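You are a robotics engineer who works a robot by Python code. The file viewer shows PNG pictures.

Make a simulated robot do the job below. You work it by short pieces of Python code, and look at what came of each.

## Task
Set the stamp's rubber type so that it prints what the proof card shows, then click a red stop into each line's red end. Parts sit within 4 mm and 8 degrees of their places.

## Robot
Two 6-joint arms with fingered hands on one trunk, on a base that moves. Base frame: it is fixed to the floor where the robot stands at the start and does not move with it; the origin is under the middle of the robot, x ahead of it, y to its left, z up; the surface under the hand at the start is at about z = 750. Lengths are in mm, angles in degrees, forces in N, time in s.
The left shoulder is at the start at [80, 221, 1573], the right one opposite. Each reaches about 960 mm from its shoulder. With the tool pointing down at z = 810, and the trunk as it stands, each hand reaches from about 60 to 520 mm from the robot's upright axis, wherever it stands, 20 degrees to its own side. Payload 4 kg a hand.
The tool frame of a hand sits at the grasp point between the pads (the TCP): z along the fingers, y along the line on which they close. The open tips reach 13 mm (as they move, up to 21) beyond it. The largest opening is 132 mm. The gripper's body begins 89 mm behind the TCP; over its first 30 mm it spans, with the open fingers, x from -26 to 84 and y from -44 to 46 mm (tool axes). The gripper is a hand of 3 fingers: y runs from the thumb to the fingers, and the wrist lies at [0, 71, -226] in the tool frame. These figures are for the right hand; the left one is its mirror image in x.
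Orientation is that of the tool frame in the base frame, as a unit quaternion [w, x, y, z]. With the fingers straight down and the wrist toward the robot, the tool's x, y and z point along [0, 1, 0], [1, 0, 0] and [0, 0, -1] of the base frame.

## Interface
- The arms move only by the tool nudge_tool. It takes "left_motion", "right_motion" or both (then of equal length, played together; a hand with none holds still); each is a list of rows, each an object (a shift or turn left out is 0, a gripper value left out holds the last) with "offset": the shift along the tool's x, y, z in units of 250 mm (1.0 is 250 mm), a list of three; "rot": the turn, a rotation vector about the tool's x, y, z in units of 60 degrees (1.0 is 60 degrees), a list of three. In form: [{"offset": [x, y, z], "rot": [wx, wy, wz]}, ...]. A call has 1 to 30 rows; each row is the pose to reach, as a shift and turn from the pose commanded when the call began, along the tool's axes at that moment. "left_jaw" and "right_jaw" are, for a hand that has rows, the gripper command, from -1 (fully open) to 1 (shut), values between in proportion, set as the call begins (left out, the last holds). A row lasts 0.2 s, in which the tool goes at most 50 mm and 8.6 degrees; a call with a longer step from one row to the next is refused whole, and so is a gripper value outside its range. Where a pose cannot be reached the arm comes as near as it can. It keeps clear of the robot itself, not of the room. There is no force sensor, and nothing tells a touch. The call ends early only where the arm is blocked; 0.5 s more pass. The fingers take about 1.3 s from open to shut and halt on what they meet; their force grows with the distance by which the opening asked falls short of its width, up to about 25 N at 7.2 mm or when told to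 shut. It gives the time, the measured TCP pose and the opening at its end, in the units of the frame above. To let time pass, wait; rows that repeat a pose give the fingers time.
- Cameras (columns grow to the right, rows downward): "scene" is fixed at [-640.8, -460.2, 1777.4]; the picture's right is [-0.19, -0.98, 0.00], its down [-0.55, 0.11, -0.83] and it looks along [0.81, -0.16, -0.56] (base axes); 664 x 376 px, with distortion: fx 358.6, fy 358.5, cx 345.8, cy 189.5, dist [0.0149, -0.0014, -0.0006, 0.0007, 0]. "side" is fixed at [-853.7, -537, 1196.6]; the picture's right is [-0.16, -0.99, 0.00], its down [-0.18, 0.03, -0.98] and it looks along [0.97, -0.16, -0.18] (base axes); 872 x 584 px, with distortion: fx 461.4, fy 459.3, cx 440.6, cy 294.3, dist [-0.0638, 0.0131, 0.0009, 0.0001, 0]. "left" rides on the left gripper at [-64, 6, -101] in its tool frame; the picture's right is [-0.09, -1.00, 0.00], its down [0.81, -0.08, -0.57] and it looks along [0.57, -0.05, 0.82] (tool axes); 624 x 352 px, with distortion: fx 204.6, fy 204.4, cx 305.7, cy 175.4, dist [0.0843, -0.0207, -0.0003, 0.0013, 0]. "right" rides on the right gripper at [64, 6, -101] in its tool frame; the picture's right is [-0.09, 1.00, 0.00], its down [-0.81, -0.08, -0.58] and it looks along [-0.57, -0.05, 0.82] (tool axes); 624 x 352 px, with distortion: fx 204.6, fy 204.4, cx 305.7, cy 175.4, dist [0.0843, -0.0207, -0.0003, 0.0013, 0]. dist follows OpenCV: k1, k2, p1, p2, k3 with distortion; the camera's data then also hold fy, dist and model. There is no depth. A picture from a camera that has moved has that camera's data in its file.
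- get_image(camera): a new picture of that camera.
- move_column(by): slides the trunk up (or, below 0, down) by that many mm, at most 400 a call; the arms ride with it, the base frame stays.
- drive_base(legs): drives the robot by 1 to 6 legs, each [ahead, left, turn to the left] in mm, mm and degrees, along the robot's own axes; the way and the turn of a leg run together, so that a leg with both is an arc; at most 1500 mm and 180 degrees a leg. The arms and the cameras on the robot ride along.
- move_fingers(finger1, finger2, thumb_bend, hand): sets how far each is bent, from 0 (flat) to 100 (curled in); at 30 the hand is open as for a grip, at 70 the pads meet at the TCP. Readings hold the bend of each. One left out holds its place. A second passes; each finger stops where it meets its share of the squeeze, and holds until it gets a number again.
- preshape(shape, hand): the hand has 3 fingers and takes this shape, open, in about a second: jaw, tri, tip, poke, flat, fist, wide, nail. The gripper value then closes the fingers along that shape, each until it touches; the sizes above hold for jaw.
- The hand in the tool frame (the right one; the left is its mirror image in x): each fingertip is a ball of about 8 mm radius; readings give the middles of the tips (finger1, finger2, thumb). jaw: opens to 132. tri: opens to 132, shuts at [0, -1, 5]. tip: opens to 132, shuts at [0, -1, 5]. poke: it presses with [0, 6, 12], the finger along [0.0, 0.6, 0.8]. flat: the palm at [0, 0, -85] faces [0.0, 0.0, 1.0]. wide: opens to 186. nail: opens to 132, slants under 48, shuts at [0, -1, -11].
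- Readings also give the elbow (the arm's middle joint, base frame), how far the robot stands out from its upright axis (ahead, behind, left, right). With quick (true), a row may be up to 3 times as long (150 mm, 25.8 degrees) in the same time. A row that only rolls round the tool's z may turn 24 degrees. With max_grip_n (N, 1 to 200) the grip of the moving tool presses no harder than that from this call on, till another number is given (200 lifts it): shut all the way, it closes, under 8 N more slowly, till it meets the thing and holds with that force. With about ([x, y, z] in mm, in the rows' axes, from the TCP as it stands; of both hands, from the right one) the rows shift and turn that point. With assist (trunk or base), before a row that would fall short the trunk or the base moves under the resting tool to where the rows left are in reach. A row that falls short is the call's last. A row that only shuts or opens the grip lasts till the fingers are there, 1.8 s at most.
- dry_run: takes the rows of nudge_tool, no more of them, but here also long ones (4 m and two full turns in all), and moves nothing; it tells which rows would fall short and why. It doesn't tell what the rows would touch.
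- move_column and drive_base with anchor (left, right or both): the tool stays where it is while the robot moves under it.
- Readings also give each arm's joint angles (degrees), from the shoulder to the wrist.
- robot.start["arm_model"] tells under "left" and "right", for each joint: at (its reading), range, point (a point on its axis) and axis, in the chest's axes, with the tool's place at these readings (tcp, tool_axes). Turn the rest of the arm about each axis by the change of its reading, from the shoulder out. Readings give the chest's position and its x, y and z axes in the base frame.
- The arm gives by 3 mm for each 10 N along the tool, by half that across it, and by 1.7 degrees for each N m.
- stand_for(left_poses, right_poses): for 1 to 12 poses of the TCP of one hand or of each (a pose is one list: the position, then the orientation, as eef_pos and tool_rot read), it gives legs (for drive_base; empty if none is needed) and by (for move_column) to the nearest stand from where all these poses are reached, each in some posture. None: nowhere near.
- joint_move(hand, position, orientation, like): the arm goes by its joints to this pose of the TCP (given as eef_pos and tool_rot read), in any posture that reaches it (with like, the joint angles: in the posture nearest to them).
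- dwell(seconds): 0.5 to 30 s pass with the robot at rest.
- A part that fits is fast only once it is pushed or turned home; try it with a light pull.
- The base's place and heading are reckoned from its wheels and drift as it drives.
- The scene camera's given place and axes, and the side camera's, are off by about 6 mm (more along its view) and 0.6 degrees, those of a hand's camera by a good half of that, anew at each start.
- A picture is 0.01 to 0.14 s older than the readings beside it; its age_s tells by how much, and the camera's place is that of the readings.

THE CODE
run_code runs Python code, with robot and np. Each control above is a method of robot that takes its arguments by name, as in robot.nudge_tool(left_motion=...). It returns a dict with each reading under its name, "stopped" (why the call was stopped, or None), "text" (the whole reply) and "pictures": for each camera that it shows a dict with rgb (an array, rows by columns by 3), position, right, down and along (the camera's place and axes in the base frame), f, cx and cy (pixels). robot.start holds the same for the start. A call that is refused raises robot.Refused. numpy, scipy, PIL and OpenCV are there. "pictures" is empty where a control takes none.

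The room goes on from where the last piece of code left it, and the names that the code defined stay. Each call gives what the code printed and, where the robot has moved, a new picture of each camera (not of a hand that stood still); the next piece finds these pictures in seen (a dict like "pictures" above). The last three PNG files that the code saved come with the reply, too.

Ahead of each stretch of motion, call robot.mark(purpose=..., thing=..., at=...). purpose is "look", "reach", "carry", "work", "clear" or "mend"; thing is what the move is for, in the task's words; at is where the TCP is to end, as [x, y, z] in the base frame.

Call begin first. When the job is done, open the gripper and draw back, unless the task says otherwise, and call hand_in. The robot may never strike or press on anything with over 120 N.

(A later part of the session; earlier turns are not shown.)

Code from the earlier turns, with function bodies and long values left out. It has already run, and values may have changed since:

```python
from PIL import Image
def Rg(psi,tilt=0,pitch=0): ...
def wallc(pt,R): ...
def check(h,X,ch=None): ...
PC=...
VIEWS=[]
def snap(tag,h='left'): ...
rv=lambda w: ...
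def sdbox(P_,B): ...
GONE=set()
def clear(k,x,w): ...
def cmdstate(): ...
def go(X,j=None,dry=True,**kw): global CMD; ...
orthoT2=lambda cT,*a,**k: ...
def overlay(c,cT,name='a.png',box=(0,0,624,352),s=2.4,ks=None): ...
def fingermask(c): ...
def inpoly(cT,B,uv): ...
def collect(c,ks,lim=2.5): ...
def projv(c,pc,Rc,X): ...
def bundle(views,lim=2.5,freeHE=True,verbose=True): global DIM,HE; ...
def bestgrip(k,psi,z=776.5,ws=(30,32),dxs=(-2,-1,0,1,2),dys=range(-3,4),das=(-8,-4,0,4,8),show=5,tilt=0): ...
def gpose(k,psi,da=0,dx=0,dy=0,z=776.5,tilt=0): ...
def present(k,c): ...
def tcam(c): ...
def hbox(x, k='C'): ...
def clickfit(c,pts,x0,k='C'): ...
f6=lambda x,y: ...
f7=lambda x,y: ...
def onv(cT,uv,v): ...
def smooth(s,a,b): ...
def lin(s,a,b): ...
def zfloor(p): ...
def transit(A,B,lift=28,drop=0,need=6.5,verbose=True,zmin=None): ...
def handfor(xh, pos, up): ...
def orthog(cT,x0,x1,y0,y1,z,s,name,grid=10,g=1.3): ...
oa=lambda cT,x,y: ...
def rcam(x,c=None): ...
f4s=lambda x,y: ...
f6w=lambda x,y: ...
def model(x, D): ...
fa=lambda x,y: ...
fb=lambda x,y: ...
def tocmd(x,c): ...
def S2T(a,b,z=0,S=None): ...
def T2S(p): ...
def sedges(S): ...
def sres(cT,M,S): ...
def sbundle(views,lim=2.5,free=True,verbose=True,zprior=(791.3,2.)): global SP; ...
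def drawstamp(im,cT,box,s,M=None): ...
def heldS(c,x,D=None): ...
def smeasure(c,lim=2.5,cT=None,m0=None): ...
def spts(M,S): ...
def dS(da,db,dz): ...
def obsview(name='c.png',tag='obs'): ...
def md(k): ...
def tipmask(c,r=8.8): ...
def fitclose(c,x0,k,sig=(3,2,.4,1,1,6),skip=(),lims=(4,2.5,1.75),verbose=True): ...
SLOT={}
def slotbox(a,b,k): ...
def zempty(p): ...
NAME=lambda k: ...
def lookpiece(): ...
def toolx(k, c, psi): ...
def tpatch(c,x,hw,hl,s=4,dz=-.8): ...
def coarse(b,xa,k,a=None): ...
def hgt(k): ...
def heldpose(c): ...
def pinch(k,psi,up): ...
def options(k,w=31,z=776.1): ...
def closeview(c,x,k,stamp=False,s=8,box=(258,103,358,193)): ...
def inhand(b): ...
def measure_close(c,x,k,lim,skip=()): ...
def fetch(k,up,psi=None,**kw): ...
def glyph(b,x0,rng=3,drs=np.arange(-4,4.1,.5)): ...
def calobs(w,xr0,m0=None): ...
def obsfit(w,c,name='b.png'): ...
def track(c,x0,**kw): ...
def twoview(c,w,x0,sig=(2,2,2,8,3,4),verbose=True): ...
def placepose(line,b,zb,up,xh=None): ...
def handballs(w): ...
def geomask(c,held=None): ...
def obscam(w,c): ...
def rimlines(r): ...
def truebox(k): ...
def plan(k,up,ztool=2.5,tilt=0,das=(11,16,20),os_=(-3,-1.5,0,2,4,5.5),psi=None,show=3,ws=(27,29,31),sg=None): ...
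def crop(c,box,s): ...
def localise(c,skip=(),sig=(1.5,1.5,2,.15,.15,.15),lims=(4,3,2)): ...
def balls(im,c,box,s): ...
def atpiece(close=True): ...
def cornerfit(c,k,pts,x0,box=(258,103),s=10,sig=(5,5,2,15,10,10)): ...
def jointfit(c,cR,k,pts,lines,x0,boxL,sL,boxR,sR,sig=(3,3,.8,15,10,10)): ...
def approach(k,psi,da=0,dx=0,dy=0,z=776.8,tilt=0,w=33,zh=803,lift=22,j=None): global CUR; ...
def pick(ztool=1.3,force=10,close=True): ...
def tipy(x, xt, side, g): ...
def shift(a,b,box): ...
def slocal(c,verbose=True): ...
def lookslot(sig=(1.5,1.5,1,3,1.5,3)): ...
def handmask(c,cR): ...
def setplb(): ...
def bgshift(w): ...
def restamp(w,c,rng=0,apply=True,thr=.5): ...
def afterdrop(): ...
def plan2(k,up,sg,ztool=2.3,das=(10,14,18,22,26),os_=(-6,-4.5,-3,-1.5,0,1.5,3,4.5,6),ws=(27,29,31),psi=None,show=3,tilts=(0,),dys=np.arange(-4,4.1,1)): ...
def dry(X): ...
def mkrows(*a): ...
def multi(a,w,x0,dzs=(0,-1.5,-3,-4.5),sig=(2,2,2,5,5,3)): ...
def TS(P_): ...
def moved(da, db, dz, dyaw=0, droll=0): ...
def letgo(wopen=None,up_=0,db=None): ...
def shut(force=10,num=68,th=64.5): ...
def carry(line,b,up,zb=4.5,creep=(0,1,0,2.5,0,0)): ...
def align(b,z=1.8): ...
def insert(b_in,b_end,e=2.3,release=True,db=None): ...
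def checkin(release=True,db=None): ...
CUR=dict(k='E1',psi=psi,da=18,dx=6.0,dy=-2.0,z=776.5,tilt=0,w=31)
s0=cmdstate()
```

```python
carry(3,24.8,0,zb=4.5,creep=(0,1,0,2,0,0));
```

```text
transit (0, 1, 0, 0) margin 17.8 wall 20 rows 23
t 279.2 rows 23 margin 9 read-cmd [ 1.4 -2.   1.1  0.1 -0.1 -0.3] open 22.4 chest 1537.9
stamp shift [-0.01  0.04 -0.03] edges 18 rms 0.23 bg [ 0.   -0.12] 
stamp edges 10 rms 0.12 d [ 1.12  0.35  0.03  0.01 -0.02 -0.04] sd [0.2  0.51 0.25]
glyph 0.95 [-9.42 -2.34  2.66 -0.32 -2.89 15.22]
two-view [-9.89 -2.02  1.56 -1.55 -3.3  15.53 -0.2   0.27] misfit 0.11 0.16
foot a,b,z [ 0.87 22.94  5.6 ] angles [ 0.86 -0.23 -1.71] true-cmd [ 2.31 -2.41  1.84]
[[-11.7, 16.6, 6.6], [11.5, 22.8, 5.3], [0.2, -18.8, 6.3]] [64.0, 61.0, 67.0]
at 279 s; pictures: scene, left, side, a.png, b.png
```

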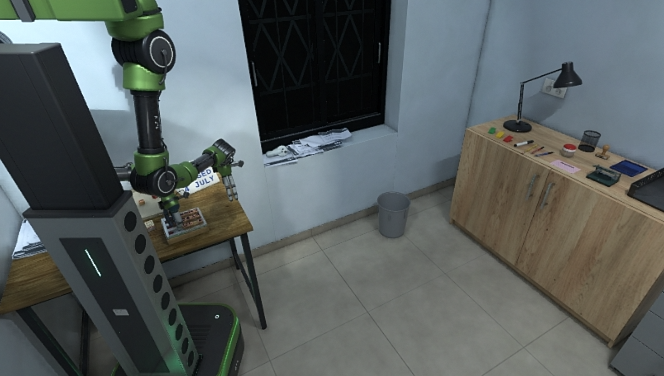

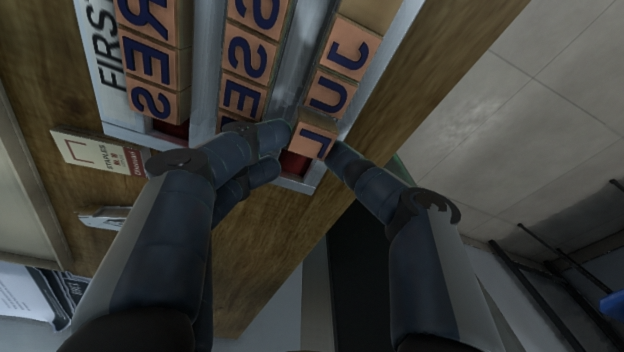

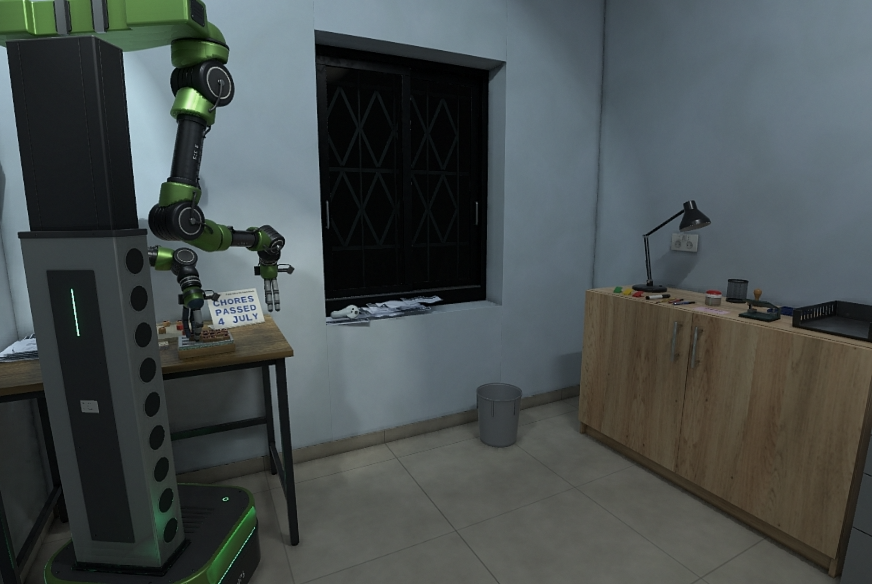

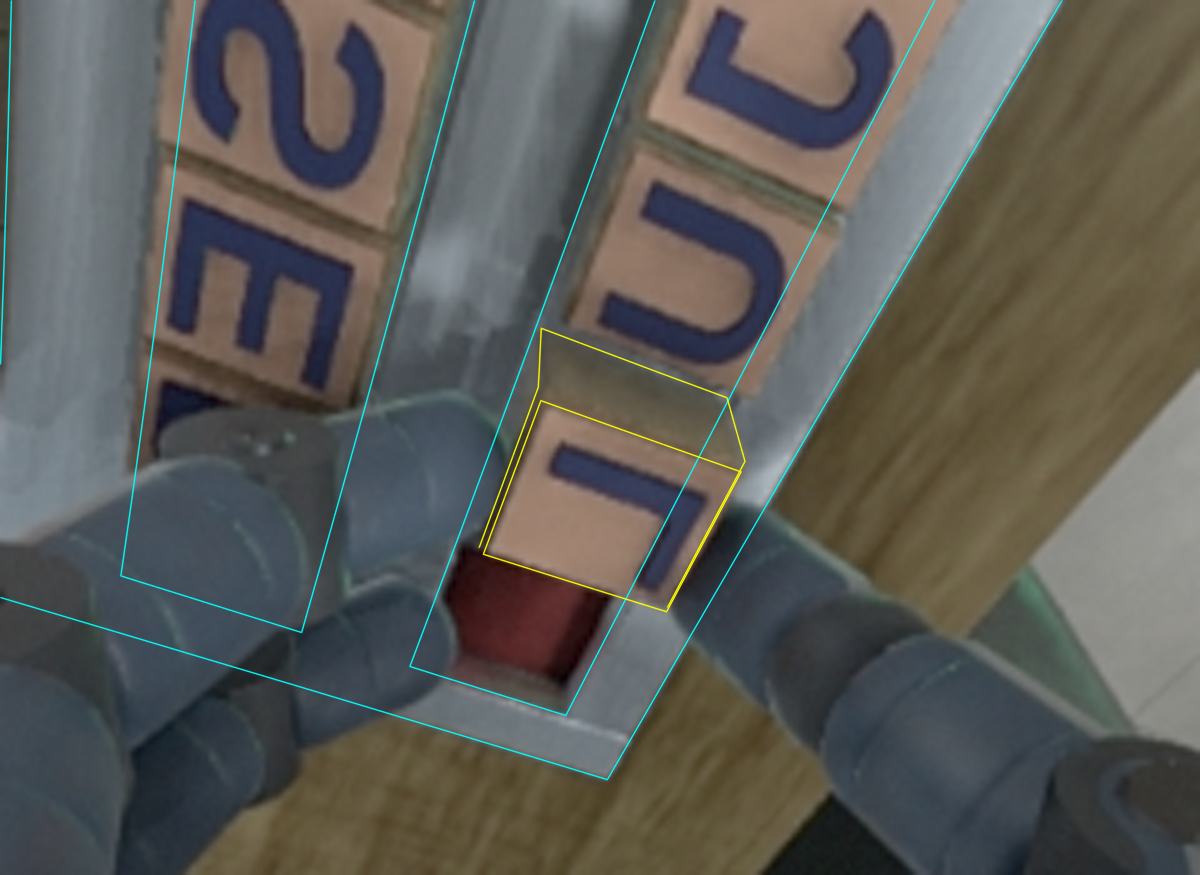

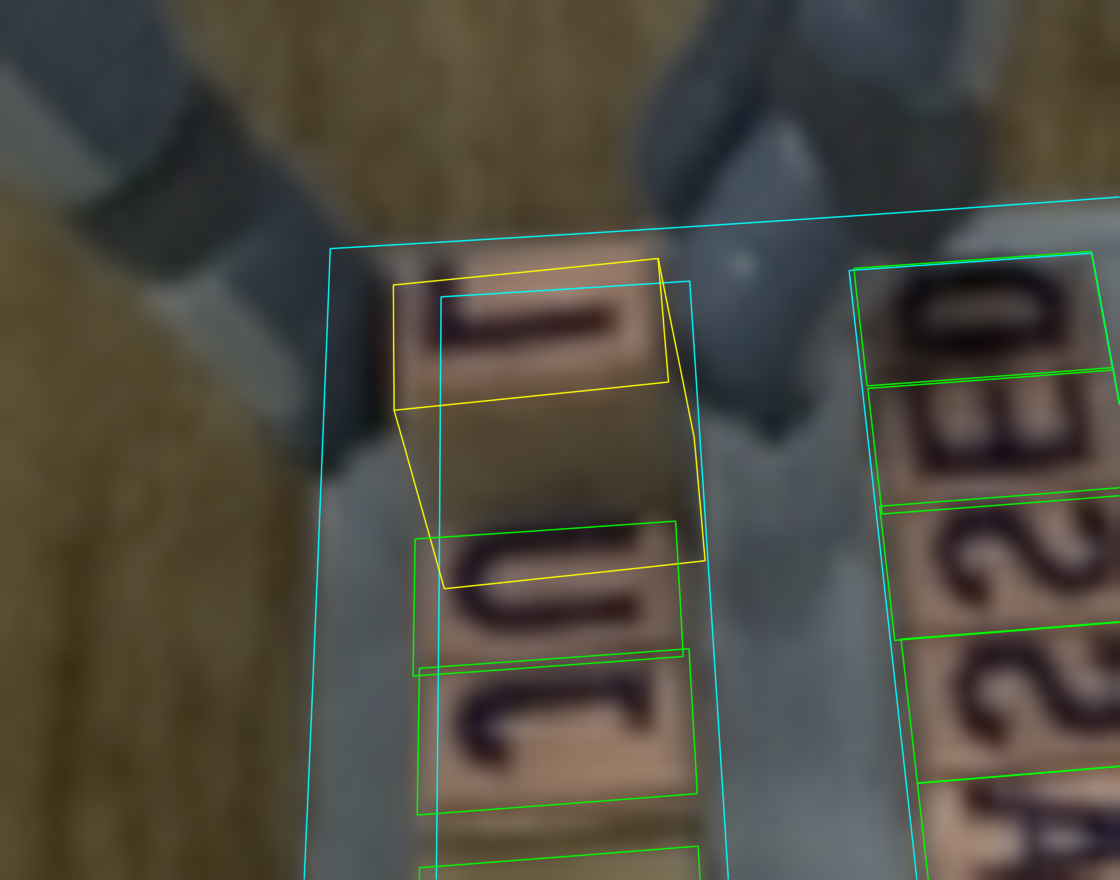

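```python
import inspect
A0=0
print(CUR['k'],CUR['line'],CUR['up'],CUR['xh'],SLOT)
ok=insert(23,20.3,e=1.6)
print(ok)
```

```text
L 3 0 [-9.89 -2.02  1.56 -1.55 -3.3  15.53] {'C': (41.8, -60.9), 'H': (41.8, -40.7), 'O': (np.float64(41.605412947674886), np.float64(-20.357213412508305)), 'R': (np.float64(42.02977794283773), np.float64(0.7535793691460639)), 'E2': (np.float64(41.408016378963836), np.float64(19.123037749327032)), 'S1': (np.float64(41.47459715103098), np.float64(40.75151746231632)), 'P': (0, -59.8), 'A': (0, -39.6), 'S2': (0, -19.5), 'S3': (np.float64(-0.563745508424607), np.float64(0.49770880092673053)), 'E1': (np.float64(-0.4179952138535638), np.float64(19.36110514086465)), 'D': (np.float64(-0.463047859381858), np.float64(39.870438116785046)), '4': (np.float64(-42.63141829761787), -59.6), 'sp': (np.float64(-42.5186506783673), np.float64(-39.41907989959213)), 'J': (np.float64(-41.81213780131853), np.float64(-18.549263359942714)), 'U': (np.float64(-42.34282128970566), np.float64(0.49311252769414854))}
t 280.5 rows 5 margin 42 read-cmd [ 0.7 -1.1  0.   0.5 -0.1  0.1] open 22.4 chest 1537.9
stamp shift [-0.02  0.1   0.  ] edges 16 rms 0.22 bg [ 0.   -0.12] 
glyph 0.96 [-10.01  -2.23   1.55  -1.55  -3.3   15.92]
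0 two-view [-10.17  -1.97   1.03  -1.68  -3.39  16.14  -0.16   0.03] misfit 0.12 0.16
-2 two-view [-10.21  -1.96   0.95  -1.73  -3.44  16.18  -0.15  -0.01] misfit 0.12 0.16
slip [-0.3  0.1 -0.5 -0.1 -0.1  0.6] foot [-0.25 20.48 -1.49] angles [-0.3  -0.32  0.19]
release [64.0, 61.0, 67.0] [[-11.7, 16.6, 6.6], [11.5, 22.8, 5.3], [0.2, -18.8, 6.3]] {'finger1': 63.4, 'thumb_bend': 63.2}
t 281.8 [[-12.4, 16.3, 7.1], [11.5, 22.8, 5.3], [-0.4, -26.1, 6.0]] [64.0, 61.0, 63.0]
stamp shift [ 0.01  0.17 -0.03] edges 18 rms 0.24 bg [ 0.   -0.12] 
glyph 0.96 [-8.72 -1.97  6.5  -1.88 -3.1  14.73]
two-view [-8.79 -1.83  6.63  0.79 -6.1  14.42 -0.19  0.06] misfit 0.13 0.18
set at a,b,top [-0.61 22.28 12.19] angles [ 1.57 -3.28  2.23]
True
at 282 s; pictures: scene, left, side, c.png, a.png
```

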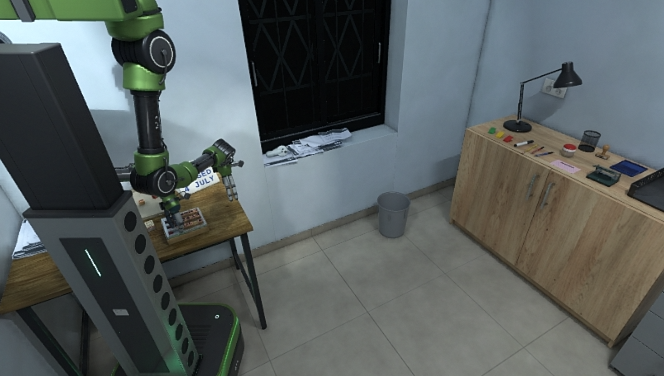

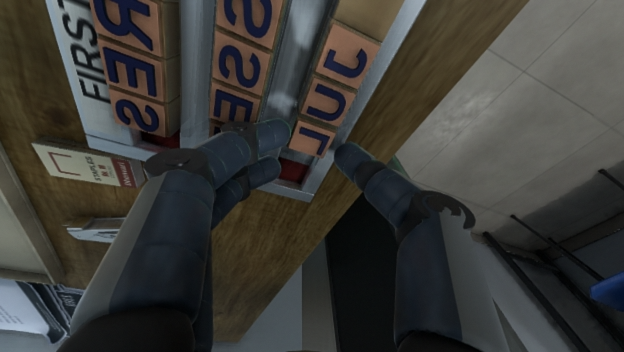

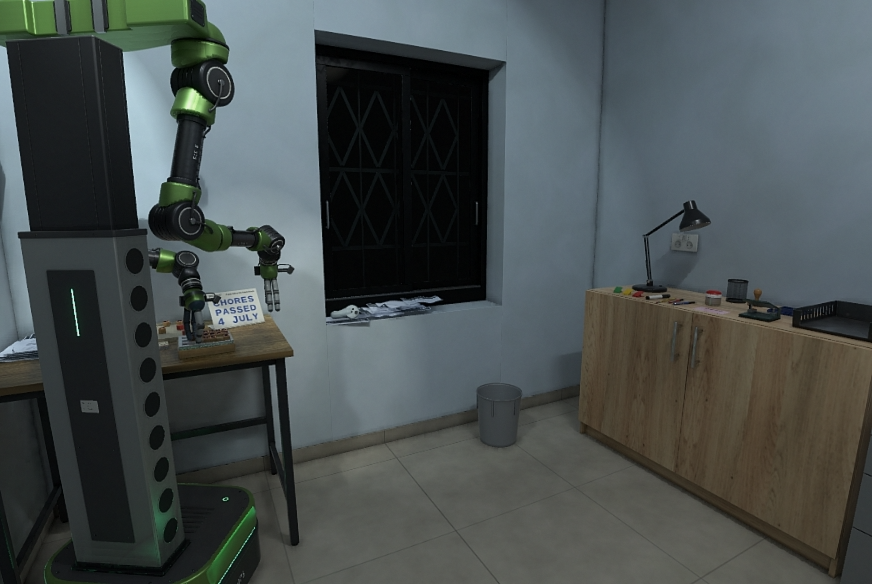

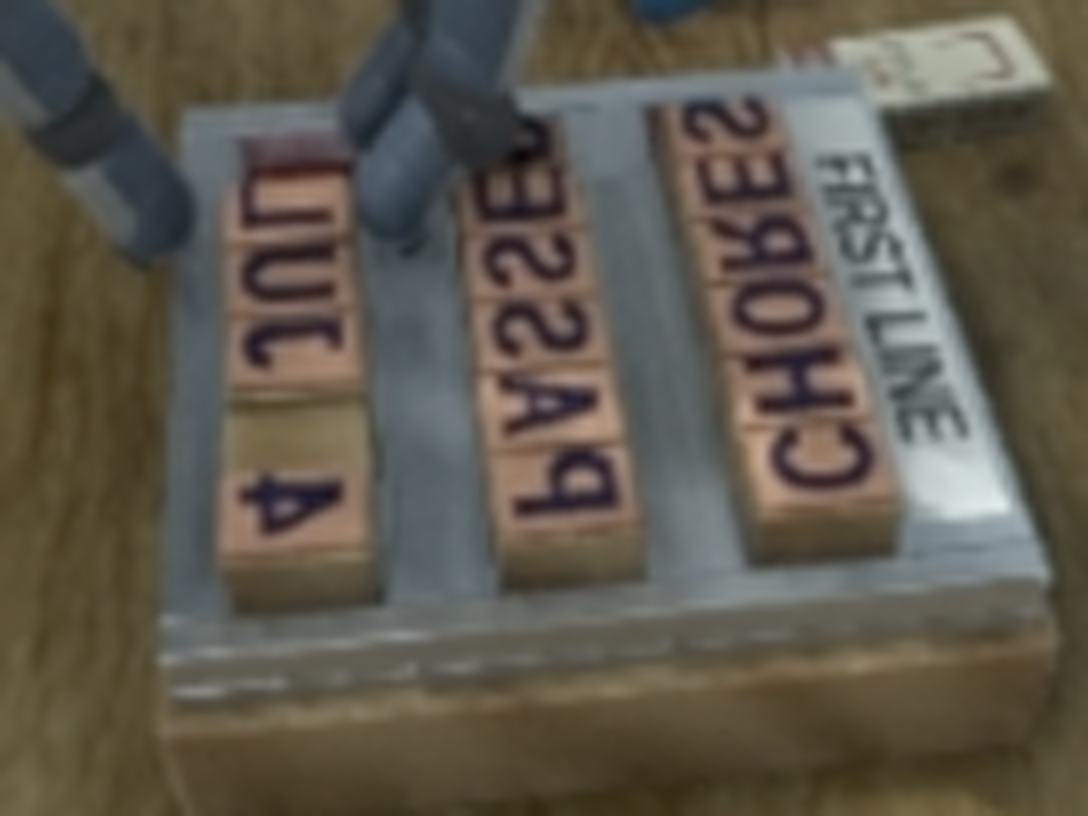

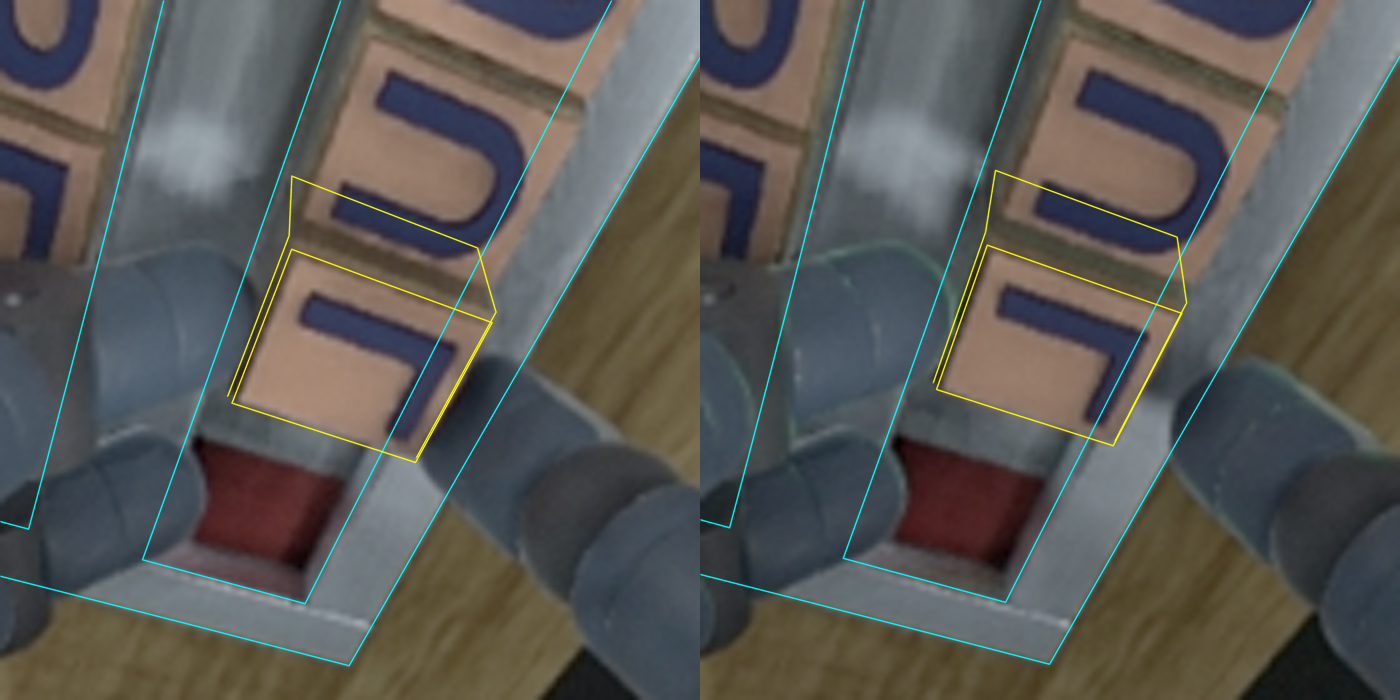

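```python
print(PC['Y'], GONE, CUR.get('idle'))
p=plan2('Y',-180,-1,ztool=2,show=4)
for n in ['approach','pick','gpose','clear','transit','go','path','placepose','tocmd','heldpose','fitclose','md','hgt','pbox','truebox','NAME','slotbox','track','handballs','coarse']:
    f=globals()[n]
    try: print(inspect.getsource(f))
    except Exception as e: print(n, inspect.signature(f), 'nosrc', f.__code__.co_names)
```

```text
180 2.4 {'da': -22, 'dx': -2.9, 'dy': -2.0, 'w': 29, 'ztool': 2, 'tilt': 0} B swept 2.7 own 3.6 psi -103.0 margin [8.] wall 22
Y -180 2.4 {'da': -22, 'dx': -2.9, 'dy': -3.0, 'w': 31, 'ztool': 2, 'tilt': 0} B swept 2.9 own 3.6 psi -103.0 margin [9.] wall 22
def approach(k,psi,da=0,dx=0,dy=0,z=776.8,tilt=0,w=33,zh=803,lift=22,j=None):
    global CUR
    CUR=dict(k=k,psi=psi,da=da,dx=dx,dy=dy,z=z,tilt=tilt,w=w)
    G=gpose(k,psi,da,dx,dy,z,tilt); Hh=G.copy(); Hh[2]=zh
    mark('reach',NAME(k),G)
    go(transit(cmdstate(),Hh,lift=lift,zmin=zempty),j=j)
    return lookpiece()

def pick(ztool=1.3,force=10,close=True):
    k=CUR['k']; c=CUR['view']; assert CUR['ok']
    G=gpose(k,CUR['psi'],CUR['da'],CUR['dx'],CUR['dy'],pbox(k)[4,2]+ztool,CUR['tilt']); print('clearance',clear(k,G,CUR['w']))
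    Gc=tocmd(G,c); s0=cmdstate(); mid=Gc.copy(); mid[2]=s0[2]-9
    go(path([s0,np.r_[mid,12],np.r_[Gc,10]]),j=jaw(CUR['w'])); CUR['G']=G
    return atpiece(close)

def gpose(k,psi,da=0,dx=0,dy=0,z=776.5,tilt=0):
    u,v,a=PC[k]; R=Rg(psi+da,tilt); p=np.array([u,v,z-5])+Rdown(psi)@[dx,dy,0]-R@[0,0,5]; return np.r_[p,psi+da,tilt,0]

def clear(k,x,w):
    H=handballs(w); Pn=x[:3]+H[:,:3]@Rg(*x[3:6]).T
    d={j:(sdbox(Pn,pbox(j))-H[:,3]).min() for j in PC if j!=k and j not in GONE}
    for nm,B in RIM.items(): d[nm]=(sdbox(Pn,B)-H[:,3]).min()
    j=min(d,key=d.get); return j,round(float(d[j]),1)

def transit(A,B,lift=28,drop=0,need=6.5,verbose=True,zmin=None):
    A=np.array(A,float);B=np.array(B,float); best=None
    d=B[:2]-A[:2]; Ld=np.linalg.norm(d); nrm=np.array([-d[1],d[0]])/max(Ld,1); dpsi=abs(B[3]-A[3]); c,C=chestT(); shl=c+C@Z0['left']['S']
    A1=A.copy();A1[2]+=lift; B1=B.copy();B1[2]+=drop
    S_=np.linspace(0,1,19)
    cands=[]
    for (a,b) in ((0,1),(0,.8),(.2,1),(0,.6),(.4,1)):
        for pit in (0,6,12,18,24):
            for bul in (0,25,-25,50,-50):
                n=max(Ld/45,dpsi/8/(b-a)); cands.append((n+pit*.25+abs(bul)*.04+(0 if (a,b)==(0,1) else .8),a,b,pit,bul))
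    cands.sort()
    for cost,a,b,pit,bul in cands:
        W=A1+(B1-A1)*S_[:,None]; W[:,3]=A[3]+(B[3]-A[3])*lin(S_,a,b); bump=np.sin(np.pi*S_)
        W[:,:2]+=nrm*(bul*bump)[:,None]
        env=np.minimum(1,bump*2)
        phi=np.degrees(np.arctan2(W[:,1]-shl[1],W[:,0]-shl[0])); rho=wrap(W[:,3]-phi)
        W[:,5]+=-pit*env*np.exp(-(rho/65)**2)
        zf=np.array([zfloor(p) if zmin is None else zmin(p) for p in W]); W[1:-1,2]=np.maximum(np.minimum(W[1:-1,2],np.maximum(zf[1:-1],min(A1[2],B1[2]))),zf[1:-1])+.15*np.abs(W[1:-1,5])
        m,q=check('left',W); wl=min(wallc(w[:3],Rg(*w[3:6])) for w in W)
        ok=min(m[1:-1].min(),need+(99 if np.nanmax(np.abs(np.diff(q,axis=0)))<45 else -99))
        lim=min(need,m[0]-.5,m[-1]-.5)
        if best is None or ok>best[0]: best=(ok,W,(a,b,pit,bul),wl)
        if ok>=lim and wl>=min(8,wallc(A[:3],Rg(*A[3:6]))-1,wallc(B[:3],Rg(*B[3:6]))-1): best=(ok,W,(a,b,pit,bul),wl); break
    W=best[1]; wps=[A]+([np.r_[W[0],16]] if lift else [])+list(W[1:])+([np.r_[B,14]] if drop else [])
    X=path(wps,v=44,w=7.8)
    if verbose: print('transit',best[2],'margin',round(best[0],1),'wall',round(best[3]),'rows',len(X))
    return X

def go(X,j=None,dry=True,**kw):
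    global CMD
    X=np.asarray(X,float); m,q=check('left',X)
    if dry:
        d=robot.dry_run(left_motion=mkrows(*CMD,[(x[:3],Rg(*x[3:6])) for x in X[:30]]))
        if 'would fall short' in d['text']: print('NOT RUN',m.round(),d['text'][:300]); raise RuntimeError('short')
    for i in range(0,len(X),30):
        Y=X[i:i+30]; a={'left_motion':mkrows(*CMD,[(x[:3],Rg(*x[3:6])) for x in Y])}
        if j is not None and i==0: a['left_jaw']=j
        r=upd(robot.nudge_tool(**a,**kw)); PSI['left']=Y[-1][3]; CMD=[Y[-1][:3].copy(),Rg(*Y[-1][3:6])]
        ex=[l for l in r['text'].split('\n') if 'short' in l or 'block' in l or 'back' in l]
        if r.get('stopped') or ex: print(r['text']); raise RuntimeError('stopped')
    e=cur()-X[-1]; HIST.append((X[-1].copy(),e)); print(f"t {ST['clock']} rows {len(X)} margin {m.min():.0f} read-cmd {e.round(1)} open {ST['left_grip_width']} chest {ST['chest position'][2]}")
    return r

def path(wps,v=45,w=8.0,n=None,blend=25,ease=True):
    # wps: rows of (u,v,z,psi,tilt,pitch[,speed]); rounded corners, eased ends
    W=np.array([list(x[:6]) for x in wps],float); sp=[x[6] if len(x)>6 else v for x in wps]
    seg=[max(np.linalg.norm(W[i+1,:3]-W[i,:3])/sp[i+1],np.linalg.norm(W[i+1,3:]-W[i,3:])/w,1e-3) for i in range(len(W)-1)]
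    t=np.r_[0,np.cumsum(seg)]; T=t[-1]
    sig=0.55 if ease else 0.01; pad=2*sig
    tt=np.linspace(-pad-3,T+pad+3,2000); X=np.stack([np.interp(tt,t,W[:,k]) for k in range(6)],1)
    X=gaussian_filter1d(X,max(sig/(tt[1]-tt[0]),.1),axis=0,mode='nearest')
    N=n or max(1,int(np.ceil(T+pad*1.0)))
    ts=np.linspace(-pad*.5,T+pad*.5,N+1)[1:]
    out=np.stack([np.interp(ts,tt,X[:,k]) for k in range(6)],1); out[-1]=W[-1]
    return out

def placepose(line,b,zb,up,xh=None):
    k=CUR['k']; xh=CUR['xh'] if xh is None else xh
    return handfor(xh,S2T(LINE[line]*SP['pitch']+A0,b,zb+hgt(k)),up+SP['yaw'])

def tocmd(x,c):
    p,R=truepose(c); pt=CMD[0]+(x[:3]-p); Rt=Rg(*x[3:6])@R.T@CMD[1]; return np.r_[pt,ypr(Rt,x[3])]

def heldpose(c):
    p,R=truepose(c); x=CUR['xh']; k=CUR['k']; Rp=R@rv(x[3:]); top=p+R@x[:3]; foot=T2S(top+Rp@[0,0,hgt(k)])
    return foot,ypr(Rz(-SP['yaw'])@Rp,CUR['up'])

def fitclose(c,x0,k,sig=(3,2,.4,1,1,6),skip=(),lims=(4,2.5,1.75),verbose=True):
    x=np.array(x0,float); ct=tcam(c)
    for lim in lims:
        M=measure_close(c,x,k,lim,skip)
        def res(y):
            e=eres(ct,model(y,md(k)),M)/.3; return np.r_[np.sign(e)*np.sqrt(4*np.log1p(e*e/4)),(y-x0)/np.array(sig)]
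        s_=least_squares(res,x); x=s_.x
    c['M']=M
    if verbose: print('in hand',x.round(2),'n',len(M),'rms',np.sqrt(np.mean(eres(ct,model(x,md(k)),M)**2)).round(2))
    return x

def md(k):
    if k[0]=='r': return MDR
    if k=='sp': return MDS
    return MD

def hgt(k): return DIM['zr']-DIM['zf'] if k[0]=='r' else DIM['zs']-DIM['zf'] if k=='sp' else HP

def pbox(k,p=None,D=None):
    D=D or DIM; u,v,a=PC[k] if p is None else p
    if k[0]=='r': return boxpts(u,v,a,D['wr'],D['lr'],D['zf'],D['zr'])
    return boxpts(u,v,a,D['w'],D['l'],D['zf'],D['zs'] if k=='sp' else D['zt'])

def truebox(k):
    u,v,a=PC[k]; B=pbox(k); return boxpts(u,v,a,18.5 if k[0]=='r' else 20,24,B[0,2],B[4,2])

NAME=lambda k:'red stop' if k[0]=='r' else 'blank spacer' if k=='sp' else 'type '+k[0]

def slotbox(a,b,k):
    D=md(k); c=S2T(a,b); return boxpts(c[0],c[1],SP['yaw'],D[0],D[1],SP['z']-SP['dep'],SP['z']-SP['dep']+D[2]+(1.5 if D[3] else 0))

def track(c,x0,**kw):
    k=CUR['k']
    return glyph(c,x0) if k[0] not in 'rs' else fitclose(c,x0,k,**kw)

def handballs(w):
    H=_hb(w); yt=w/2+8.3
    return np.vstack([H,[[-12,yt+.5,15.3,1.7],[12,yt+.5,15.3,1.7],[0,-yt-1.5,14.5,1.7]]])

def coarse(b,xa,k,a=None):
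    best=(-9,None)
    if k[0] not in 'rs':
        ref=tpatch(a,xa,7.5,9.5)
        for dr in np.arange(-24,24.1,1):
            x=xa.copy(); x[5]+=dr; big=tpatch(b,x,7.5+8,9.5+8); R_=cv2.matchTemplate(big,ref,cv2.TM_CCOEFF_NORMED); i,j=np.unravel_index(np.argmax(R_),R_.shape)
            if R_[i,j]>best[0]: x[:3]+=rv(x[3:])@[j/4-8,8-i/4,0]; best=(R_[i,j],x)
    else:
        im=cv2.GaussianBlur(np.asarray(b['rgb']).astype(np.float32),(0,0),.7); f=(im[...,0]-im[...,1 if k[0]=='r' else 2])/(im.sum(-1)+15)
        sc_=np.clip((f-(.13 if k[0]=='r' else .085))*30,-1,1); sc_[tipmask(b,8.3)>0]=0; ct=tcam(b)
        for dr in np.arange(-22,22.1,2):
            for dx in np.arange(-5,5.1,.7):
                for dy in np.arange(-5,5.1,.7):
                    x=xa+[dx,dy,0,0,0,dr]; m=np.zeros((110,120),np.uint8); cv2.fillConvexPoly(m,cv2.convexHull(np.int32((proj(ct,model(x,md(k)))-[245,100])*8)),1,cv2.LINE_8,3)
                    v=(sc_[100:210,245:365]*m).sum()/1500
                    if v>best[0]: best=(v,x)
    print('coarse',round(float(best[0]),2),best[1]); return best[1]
at 282 s; pictures: none, as the robot has not moved
```

```python
fetch('Y',-180,da=-22,dx=-2.9,dy=-2.5,w=30.5,ztool=2,close=False)
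```

```text
planned [1068.58  -78.92  776.55 -102.77    0.      0.  ] ('B', 2.9)
transit (0, 1, 12, 0) margin 7.5 wall 22 rows 19
t 286.1 rows 19 margin 8 read-cmd [-0.6 -0.7  0.9  0.1 -0.1  0. ] open 27.0 chest 1537.3
Y moved [-0.1  0.1  1. ] n 13 rms 0.29 true-cmd [-1.6 -0.9  1.4] d [-1.13 -0.37 -0.46  0.    0.01 -0.06]
clearance ('B', 2.7)
t 288.1 rows 4 margin 8 read-cmd [-0.3  0.5 -0.2  0.2 -0.2  0.2] open 29.6 chest 1537.3
{'B': 6} d [-0.72 -0.26  0.03  0.   -0.   -0.  ] p0 [1069.4  -77.7  775.9] true [1068.7  -78.   776. ] sd [0.33 0.63 0.91 0.12 0.12 0.12]
in hand [  3.43   2.3    1.82  -0.19  -0.01 -21.15] n 32 rms 0.32
too high by -0.6
NOT CLOSED [  3.58   2.19   1.4   -0.19   0.03 -21.8 ]
at 288 s; pictures: scene, left, side, a.png
```

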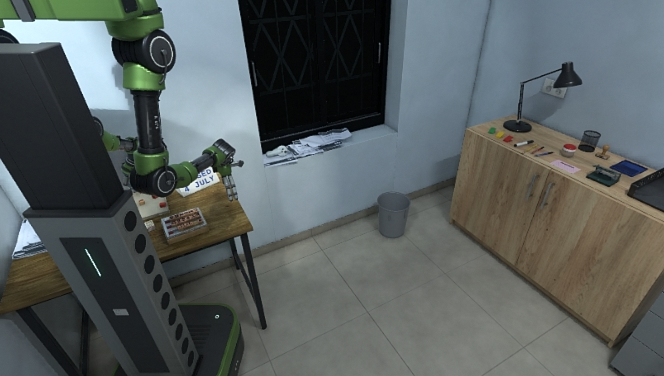

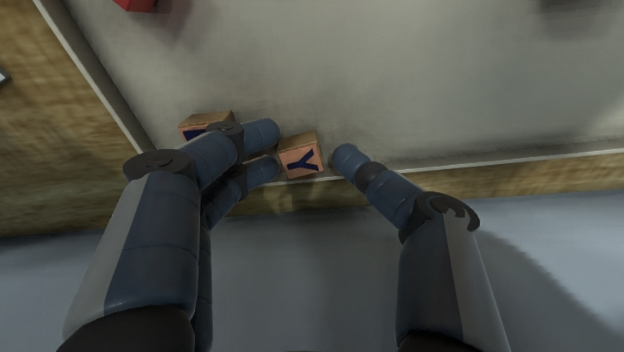

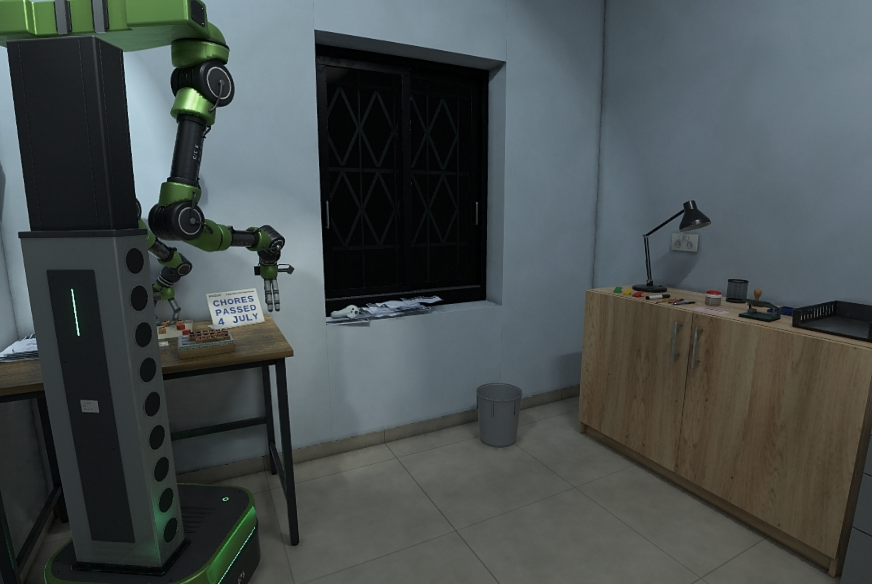

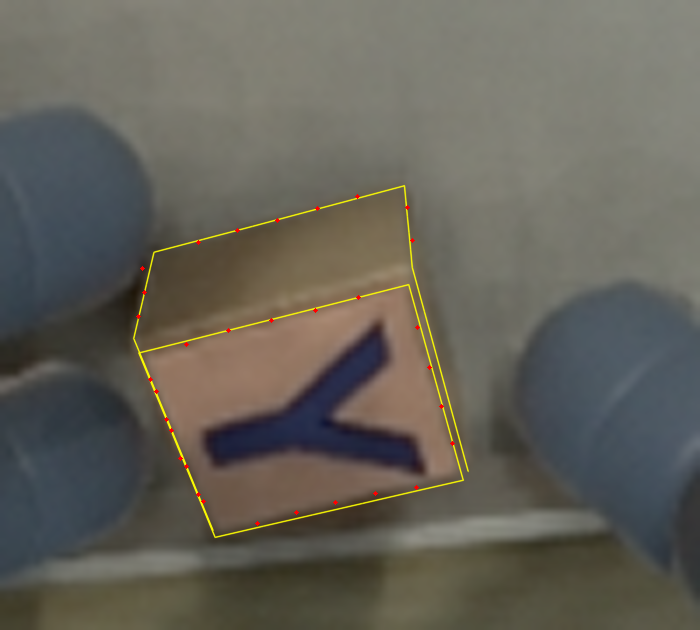

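```python
im=shut(num=68.5,th=65.2); Image.fromarray(im).save('a.png')
```

```text
t 289.5 [[-11.9, 23.0, 4.8], [12.0, 17.7, 6.6], [0.6, -18.2, 3.5]] [61.0, 63.0, 64.0]
coarse 0.99 [  3.98   2.36   1.82  -0.19  -0.01 -20.15]
in hand [  3.91   2.19   1.81   2.04  -0.92 -20.49] n 33 rms 0.43
at 290 s; pictures: scene, side, a.png
```

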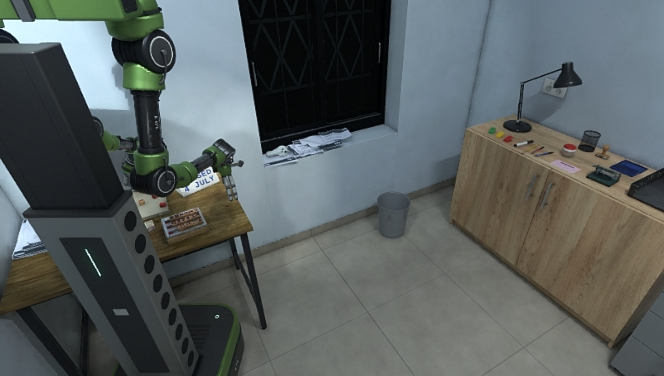

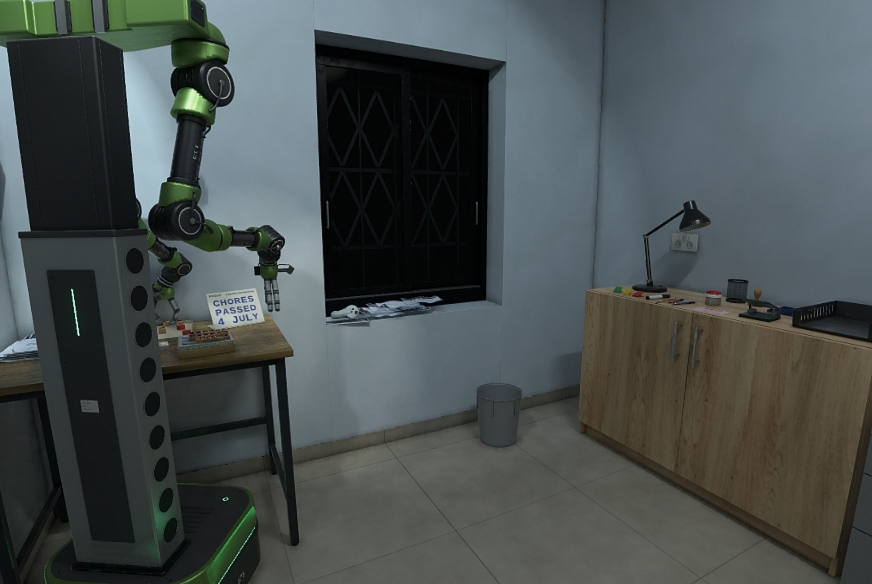

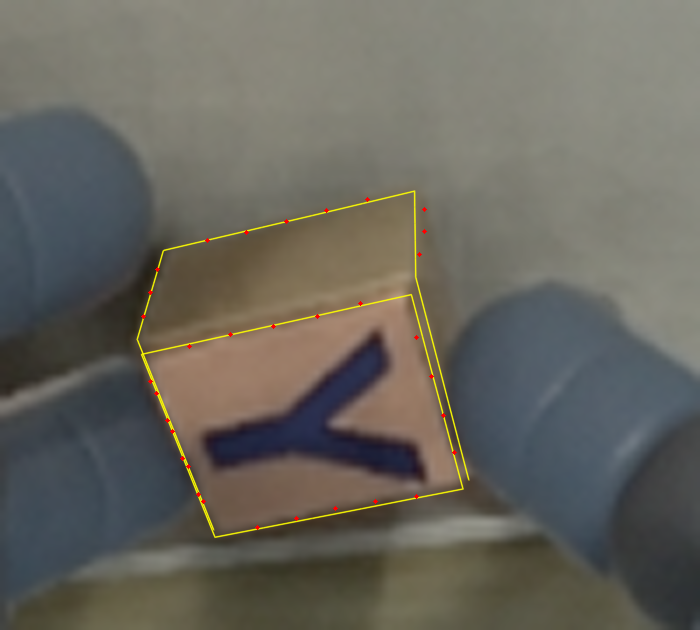

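```python
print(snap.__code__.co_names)
for n,v in list(globals().items()):
    if isinstance(v,dict) and any(isinstance(k,str) and k.startswith('grip') for k in v):
        for k in v:
            if k.startswith('grip') or k.startswith('low') or k.startswith('inL'):
                c=v[k]
                try: print(n,k,np.array(c['tips']).tolist(),c['bend'])
                except Exception as e: print(n,k,e)
```

```text
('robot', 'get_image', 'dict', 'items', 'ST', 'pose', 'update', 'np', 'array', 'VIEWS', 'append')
at 290 s; pictures: none, as the robot has not moved
```

```python
print(type(VIEWS),len(VIEWS), VIEWS[-1].keys())
for c in VIEWS:
    t=c.get('tag') or c.get('name')
    if t and (t.startswith('grip') or t.startswith('low') or t.startswith('slot')): print(t,np.array(c['tips']).tolist(),c['bend'])
```

```text
<class 'list'> 203 dict_keys(['position', 'right', 'down', 'along', 'f', 'cx', 'cy', 'fy', 'dist', 'model', 'age_s', 'rgb', 'tag', 'hand', 'p', 'R', 'tips', 'width', 'bend', 'M'])
gripC [[-11.6, 4.0, 4.0], [12.6, 3.3, 4.2], [0.2, -3.1, 3.1]] [72.0, 72.0, 70.0]
gripC [[-12.2, 7.1, 5.7], [11.5, 19.4, 5.4], [-0.6, -18.5, 3.8]] [70.0, 63.0, 65.0]
lowS [[-12.6, 6.4, 4.8], [12.2, 18.9, 5.4], [0.2, -15.3, 3.5]] [71.0, 63.0, 65.0]
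gripH [[-11.6, 12.4, 4.0], [11.5, 18.0, 4.6], [-0.6, -15.6, 3.0]] [67.0, 64.0, 64.0]
lowH [[-11.6, 12.4, 4.0], [12.8, 15.7, 5.3], [0.4, -17.2, 2.8]] [68.0, 65.0, 64.0]
gripO [[-12.1, 20.3, 4.9], [12.7, 8.0, 6.3], [0.8, -18.5, 4.1]] [63.0, 70.0, 64.0]
lowO [[-11.8, 18.7, 4.8], [11.8, 0.2, 4.1], [0.0, -15.2, 2.8]] [63.0, 73.0, 65.0]
gripR [[-11.9, 6.6, 5.7], [12.1, 19.4, 5.1], [0.8, -19.1, 3.7]] [70.0, 63.0, 65.0]
lowR [[-13.4, 0.0, 2.0], [11.0, 18.7, 6.4], [0.2, -14.8, 3.4]] [74.0, 63.0, 66.0]
lowR [[-13.4, 0.0, 2.0], [12.7, 19.5, 5.6], [0.0, -15.5, 3.8]] [74.0, 63.0, 66.0]
gripE2 [[-12.2, 8.5, 2.4], [11.4, 17.4, 5.3], [0.8, -15.2, 2.5]] [71.0, 65.0, 65.0]
gripE2b [[-12.2, 8.5, 2.4], [11.4, 17.4, 5.3], [0.8, -15.2, 2.5]] [71.0, 65.0, 65.0]
gripE2c [[-12.2, 22.5, 4.8], [11.7, 16.8, 6.4], [0.0, -19.0, 6.0]] [62.0, 64.0, 67.0]
lowE2 [[-12.2, 22.5, 4.8], [11.7, 16.8, 6.4], [0.5, -18.8, 7.3]] [62.0, 64.0, 67.0]
gripS1 [[-12.0, 22.4, 5.5], [12.2, 22.7, 8.2], [-0.4, -10.6, 3.1]] [61.0, 60.0, 68.0]
gripS1b [[-12.0, 22.4, 5.5], [12.2, 22.7, 8.2], [-0.4, -10.6, 3.1]] [61.0, 60.0, 68.0]
lowS1 [[-12.0, 22.4, 5.5], [12.4, 23.5, 8.4], [-0.5, -9.6, 3.8]] [61.0, 59.0, 69.0]
gripP [[-11.6, 24.3, 4.8], [11.8, 18.6, 7.3], [-0.2, -17.2, 4.1]] [61.0, 63.0, 66.0]
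lowP [[-11.6, 24.3, 4.8], [12.1, 19.9, 7.0], [-0.5, -15.6, 3.3]] [61.0, 63.0, 65.0]
lowP [[-11.6, 24.3, 4.8], [12.1, 19.9, 7.0], [-0.5, -15.6, 3.3]] [61.0, 63.0, 65.0]
gripA [[-12.5, 19.2, 6.8], [12.2, 23.5, 4.8], [-0.3, -16.0, 2.8]] [63.0, 61.0, 65.0]
lowA [[-11.7, 19.8, 8.3], [12.2, 23.5, 4.8], [-0.1, -14.9, 3.1]] [62.0, 61.0, 65.0]
gripS2 [[-12.0, 21.7, 5.5], [12.0, 13.7, 7.1], [-0.9, -22.5, 3.2]] [62.0, 66.0, 60.0]
lowS2 [[-12.0, 21.7, 5.5], [12.0, 17.2, 8.2], [-0.4, -17.9, 3.8]] [62.0, 64.0, 65.0]
gripS3 [[-12.0, 15.3, 6.9], [11.8, 23.0, 5.6], [-0.1, -20.7, 4.6]] [65.0, 61.0, 64.0]
lowS3 [[-11.6, 17.5, 7.2], [11.8, 23.0, 5.6], [0.9, -17.9, 4.6]] [64.0, 61.0, 65.0]
gripE1 [[-12.0, 17.9, 7.4], [12.3, 32.2, 4.5], [0.1, -17.6, 3.6]] [64.0, 55.0, 64.0]
lowE1 [[-12.5, 11.7, 6.0], [12.3, 32.2, 4.5], [-0.1, -19.6, 4.3]] [67.0, 55.0, 64.0]
gripE1 [[-11.6, 17.6, 7.4], [12.3, 23.0, 5.3], [0.0, -17.2, 3.8]] [63.0, 61.0, 65.0]
lowE1 [[-12.4, 19.4, 7.1], [12.3, 23.0, 5.3], [-0.2, -16.1, 4.6]] [63.0, 61.0, 66.0]
gripD [[-11.9, 23.4, 4.7], [11.8, 18.0, 6.9], [0.5, -17.1, 3.7]] [61.0, 63.0, 65.0]
lowD [[-11.9, 23.4, 4.7], [11.6, 18.9, 7.6], [0.1, -15.6, 3.1]] [61.0, 63.0, 65.0]
grip4 [[-11.9, 23.4, 4.7], [13.2, 17.5, 6.7], [0.1, -17.4, 4.8]] [61.0, 63.0, 65.0]
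low4 [[-11.9, 23.4, 4.7], [11.6, 18.9, 6.9], [-0.2, -15.1, 3.3]] [61.0, 63.0, 65.0]
gripsp [[-11.9, 23.4, 4.7], [12.7, 17.9, 6.5], [-0.6, -17.5, 3.9]] [61.0, 63.0, 64.0]
lowsp [[-11.9, 23.4, 4.7], [12.1, 18.9, 7.0], [0.7, -16.4, 3.4]] [61.0, 63.0, 65.0]
gripJ [[-11.9, 23.4, 4.7], [11.6, 17.5, 7.3], [-0.2, -17.3, 5.0]] [61.0, 63.0, 66.0]
lowJ [[-11.9, 23.4, 4.7], [12.1, 18.7, 7.0], [0.3, -16.8, 3.7]] [61.0, 63.0, 66.0]
gripU [[-12.2, 17.1, 6.3], [12.4, 23.0, 5.3], [0.2, -16.3, 4.4]] [63.0, 61.0, 65.0]
lowU [[-12.0, 18.9, 7.1], [12.4, 23.0, 5.3], [-0.4, -16.6, 4.0]] [63.0, 61.0, 65.0]
lowU [[-12.0, 18.9, 7.1], [12.4, 23.0, 5.3], [-0.4, -16.6, 4.0]] [63.0, 61.0, 65.0]
gripL [[-11.7, 16.6, 6.6], [11.5, 22.8, 5.3], [0.2, -18.8, 6.3]] [64.0, 61.0, 66.0]
lowL [[-11.7, 16.6, 6.6], [11.5, 22.8, 5.3], [0.2, -18.8, 6.3]] [64.0, 61.0, 67.0]
gripY [[-11.9, 23.0, 4.8], [12.0, 17.7, 6.6], [0.6, -18.2, 3.5]] [61.0, 63.0, 64.0]
at 290 s; pictures: none, as the robot has not moved
```

```python
CUR['xh'][3]=0.8
c=carry(3,44,-180)
```

```text
transit (0, 1, 0, 0) margin 28.1 wall 20 rows 18
t 293.6 rows 18 margin 13 read-cmd [ 1.1 -1.1  1.1  0.4 -0.1  0.1] open 26.9 chest 1537.3
stamp shift [0.06 0.28 0.01] edges 18 rms 0.12 bg [ 0.   -0.25] 
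stamp edges 25 rms 0.44 d [ 1.45 -0.6   0.37  0.04 -0.08 -0.2 ] sd [0.24 0.12 0.27]
glyph 0.97 [  3.6    2.42   1.76   3.3   -0.92 -21.21]
two-view [  3.17   2.48   1.3    4.75  -1.85 -21.42  -0.25  -0.07] misfit 0.26 0.37
foot a,b,z [ 0.97 44.42  4.4 ] angles [ 1.09 -0.73  1.79] true-cmd [ 2.05 -1.48  1.93]
[[-11.9, 23.0, 4.8], [12.0, 17.7, 6.6], [-0.9, -17.2, 2.9]] [61.0, 63.0, 64.0]
at 294 s; pictures: scene, left, side, a.png, b.png
```

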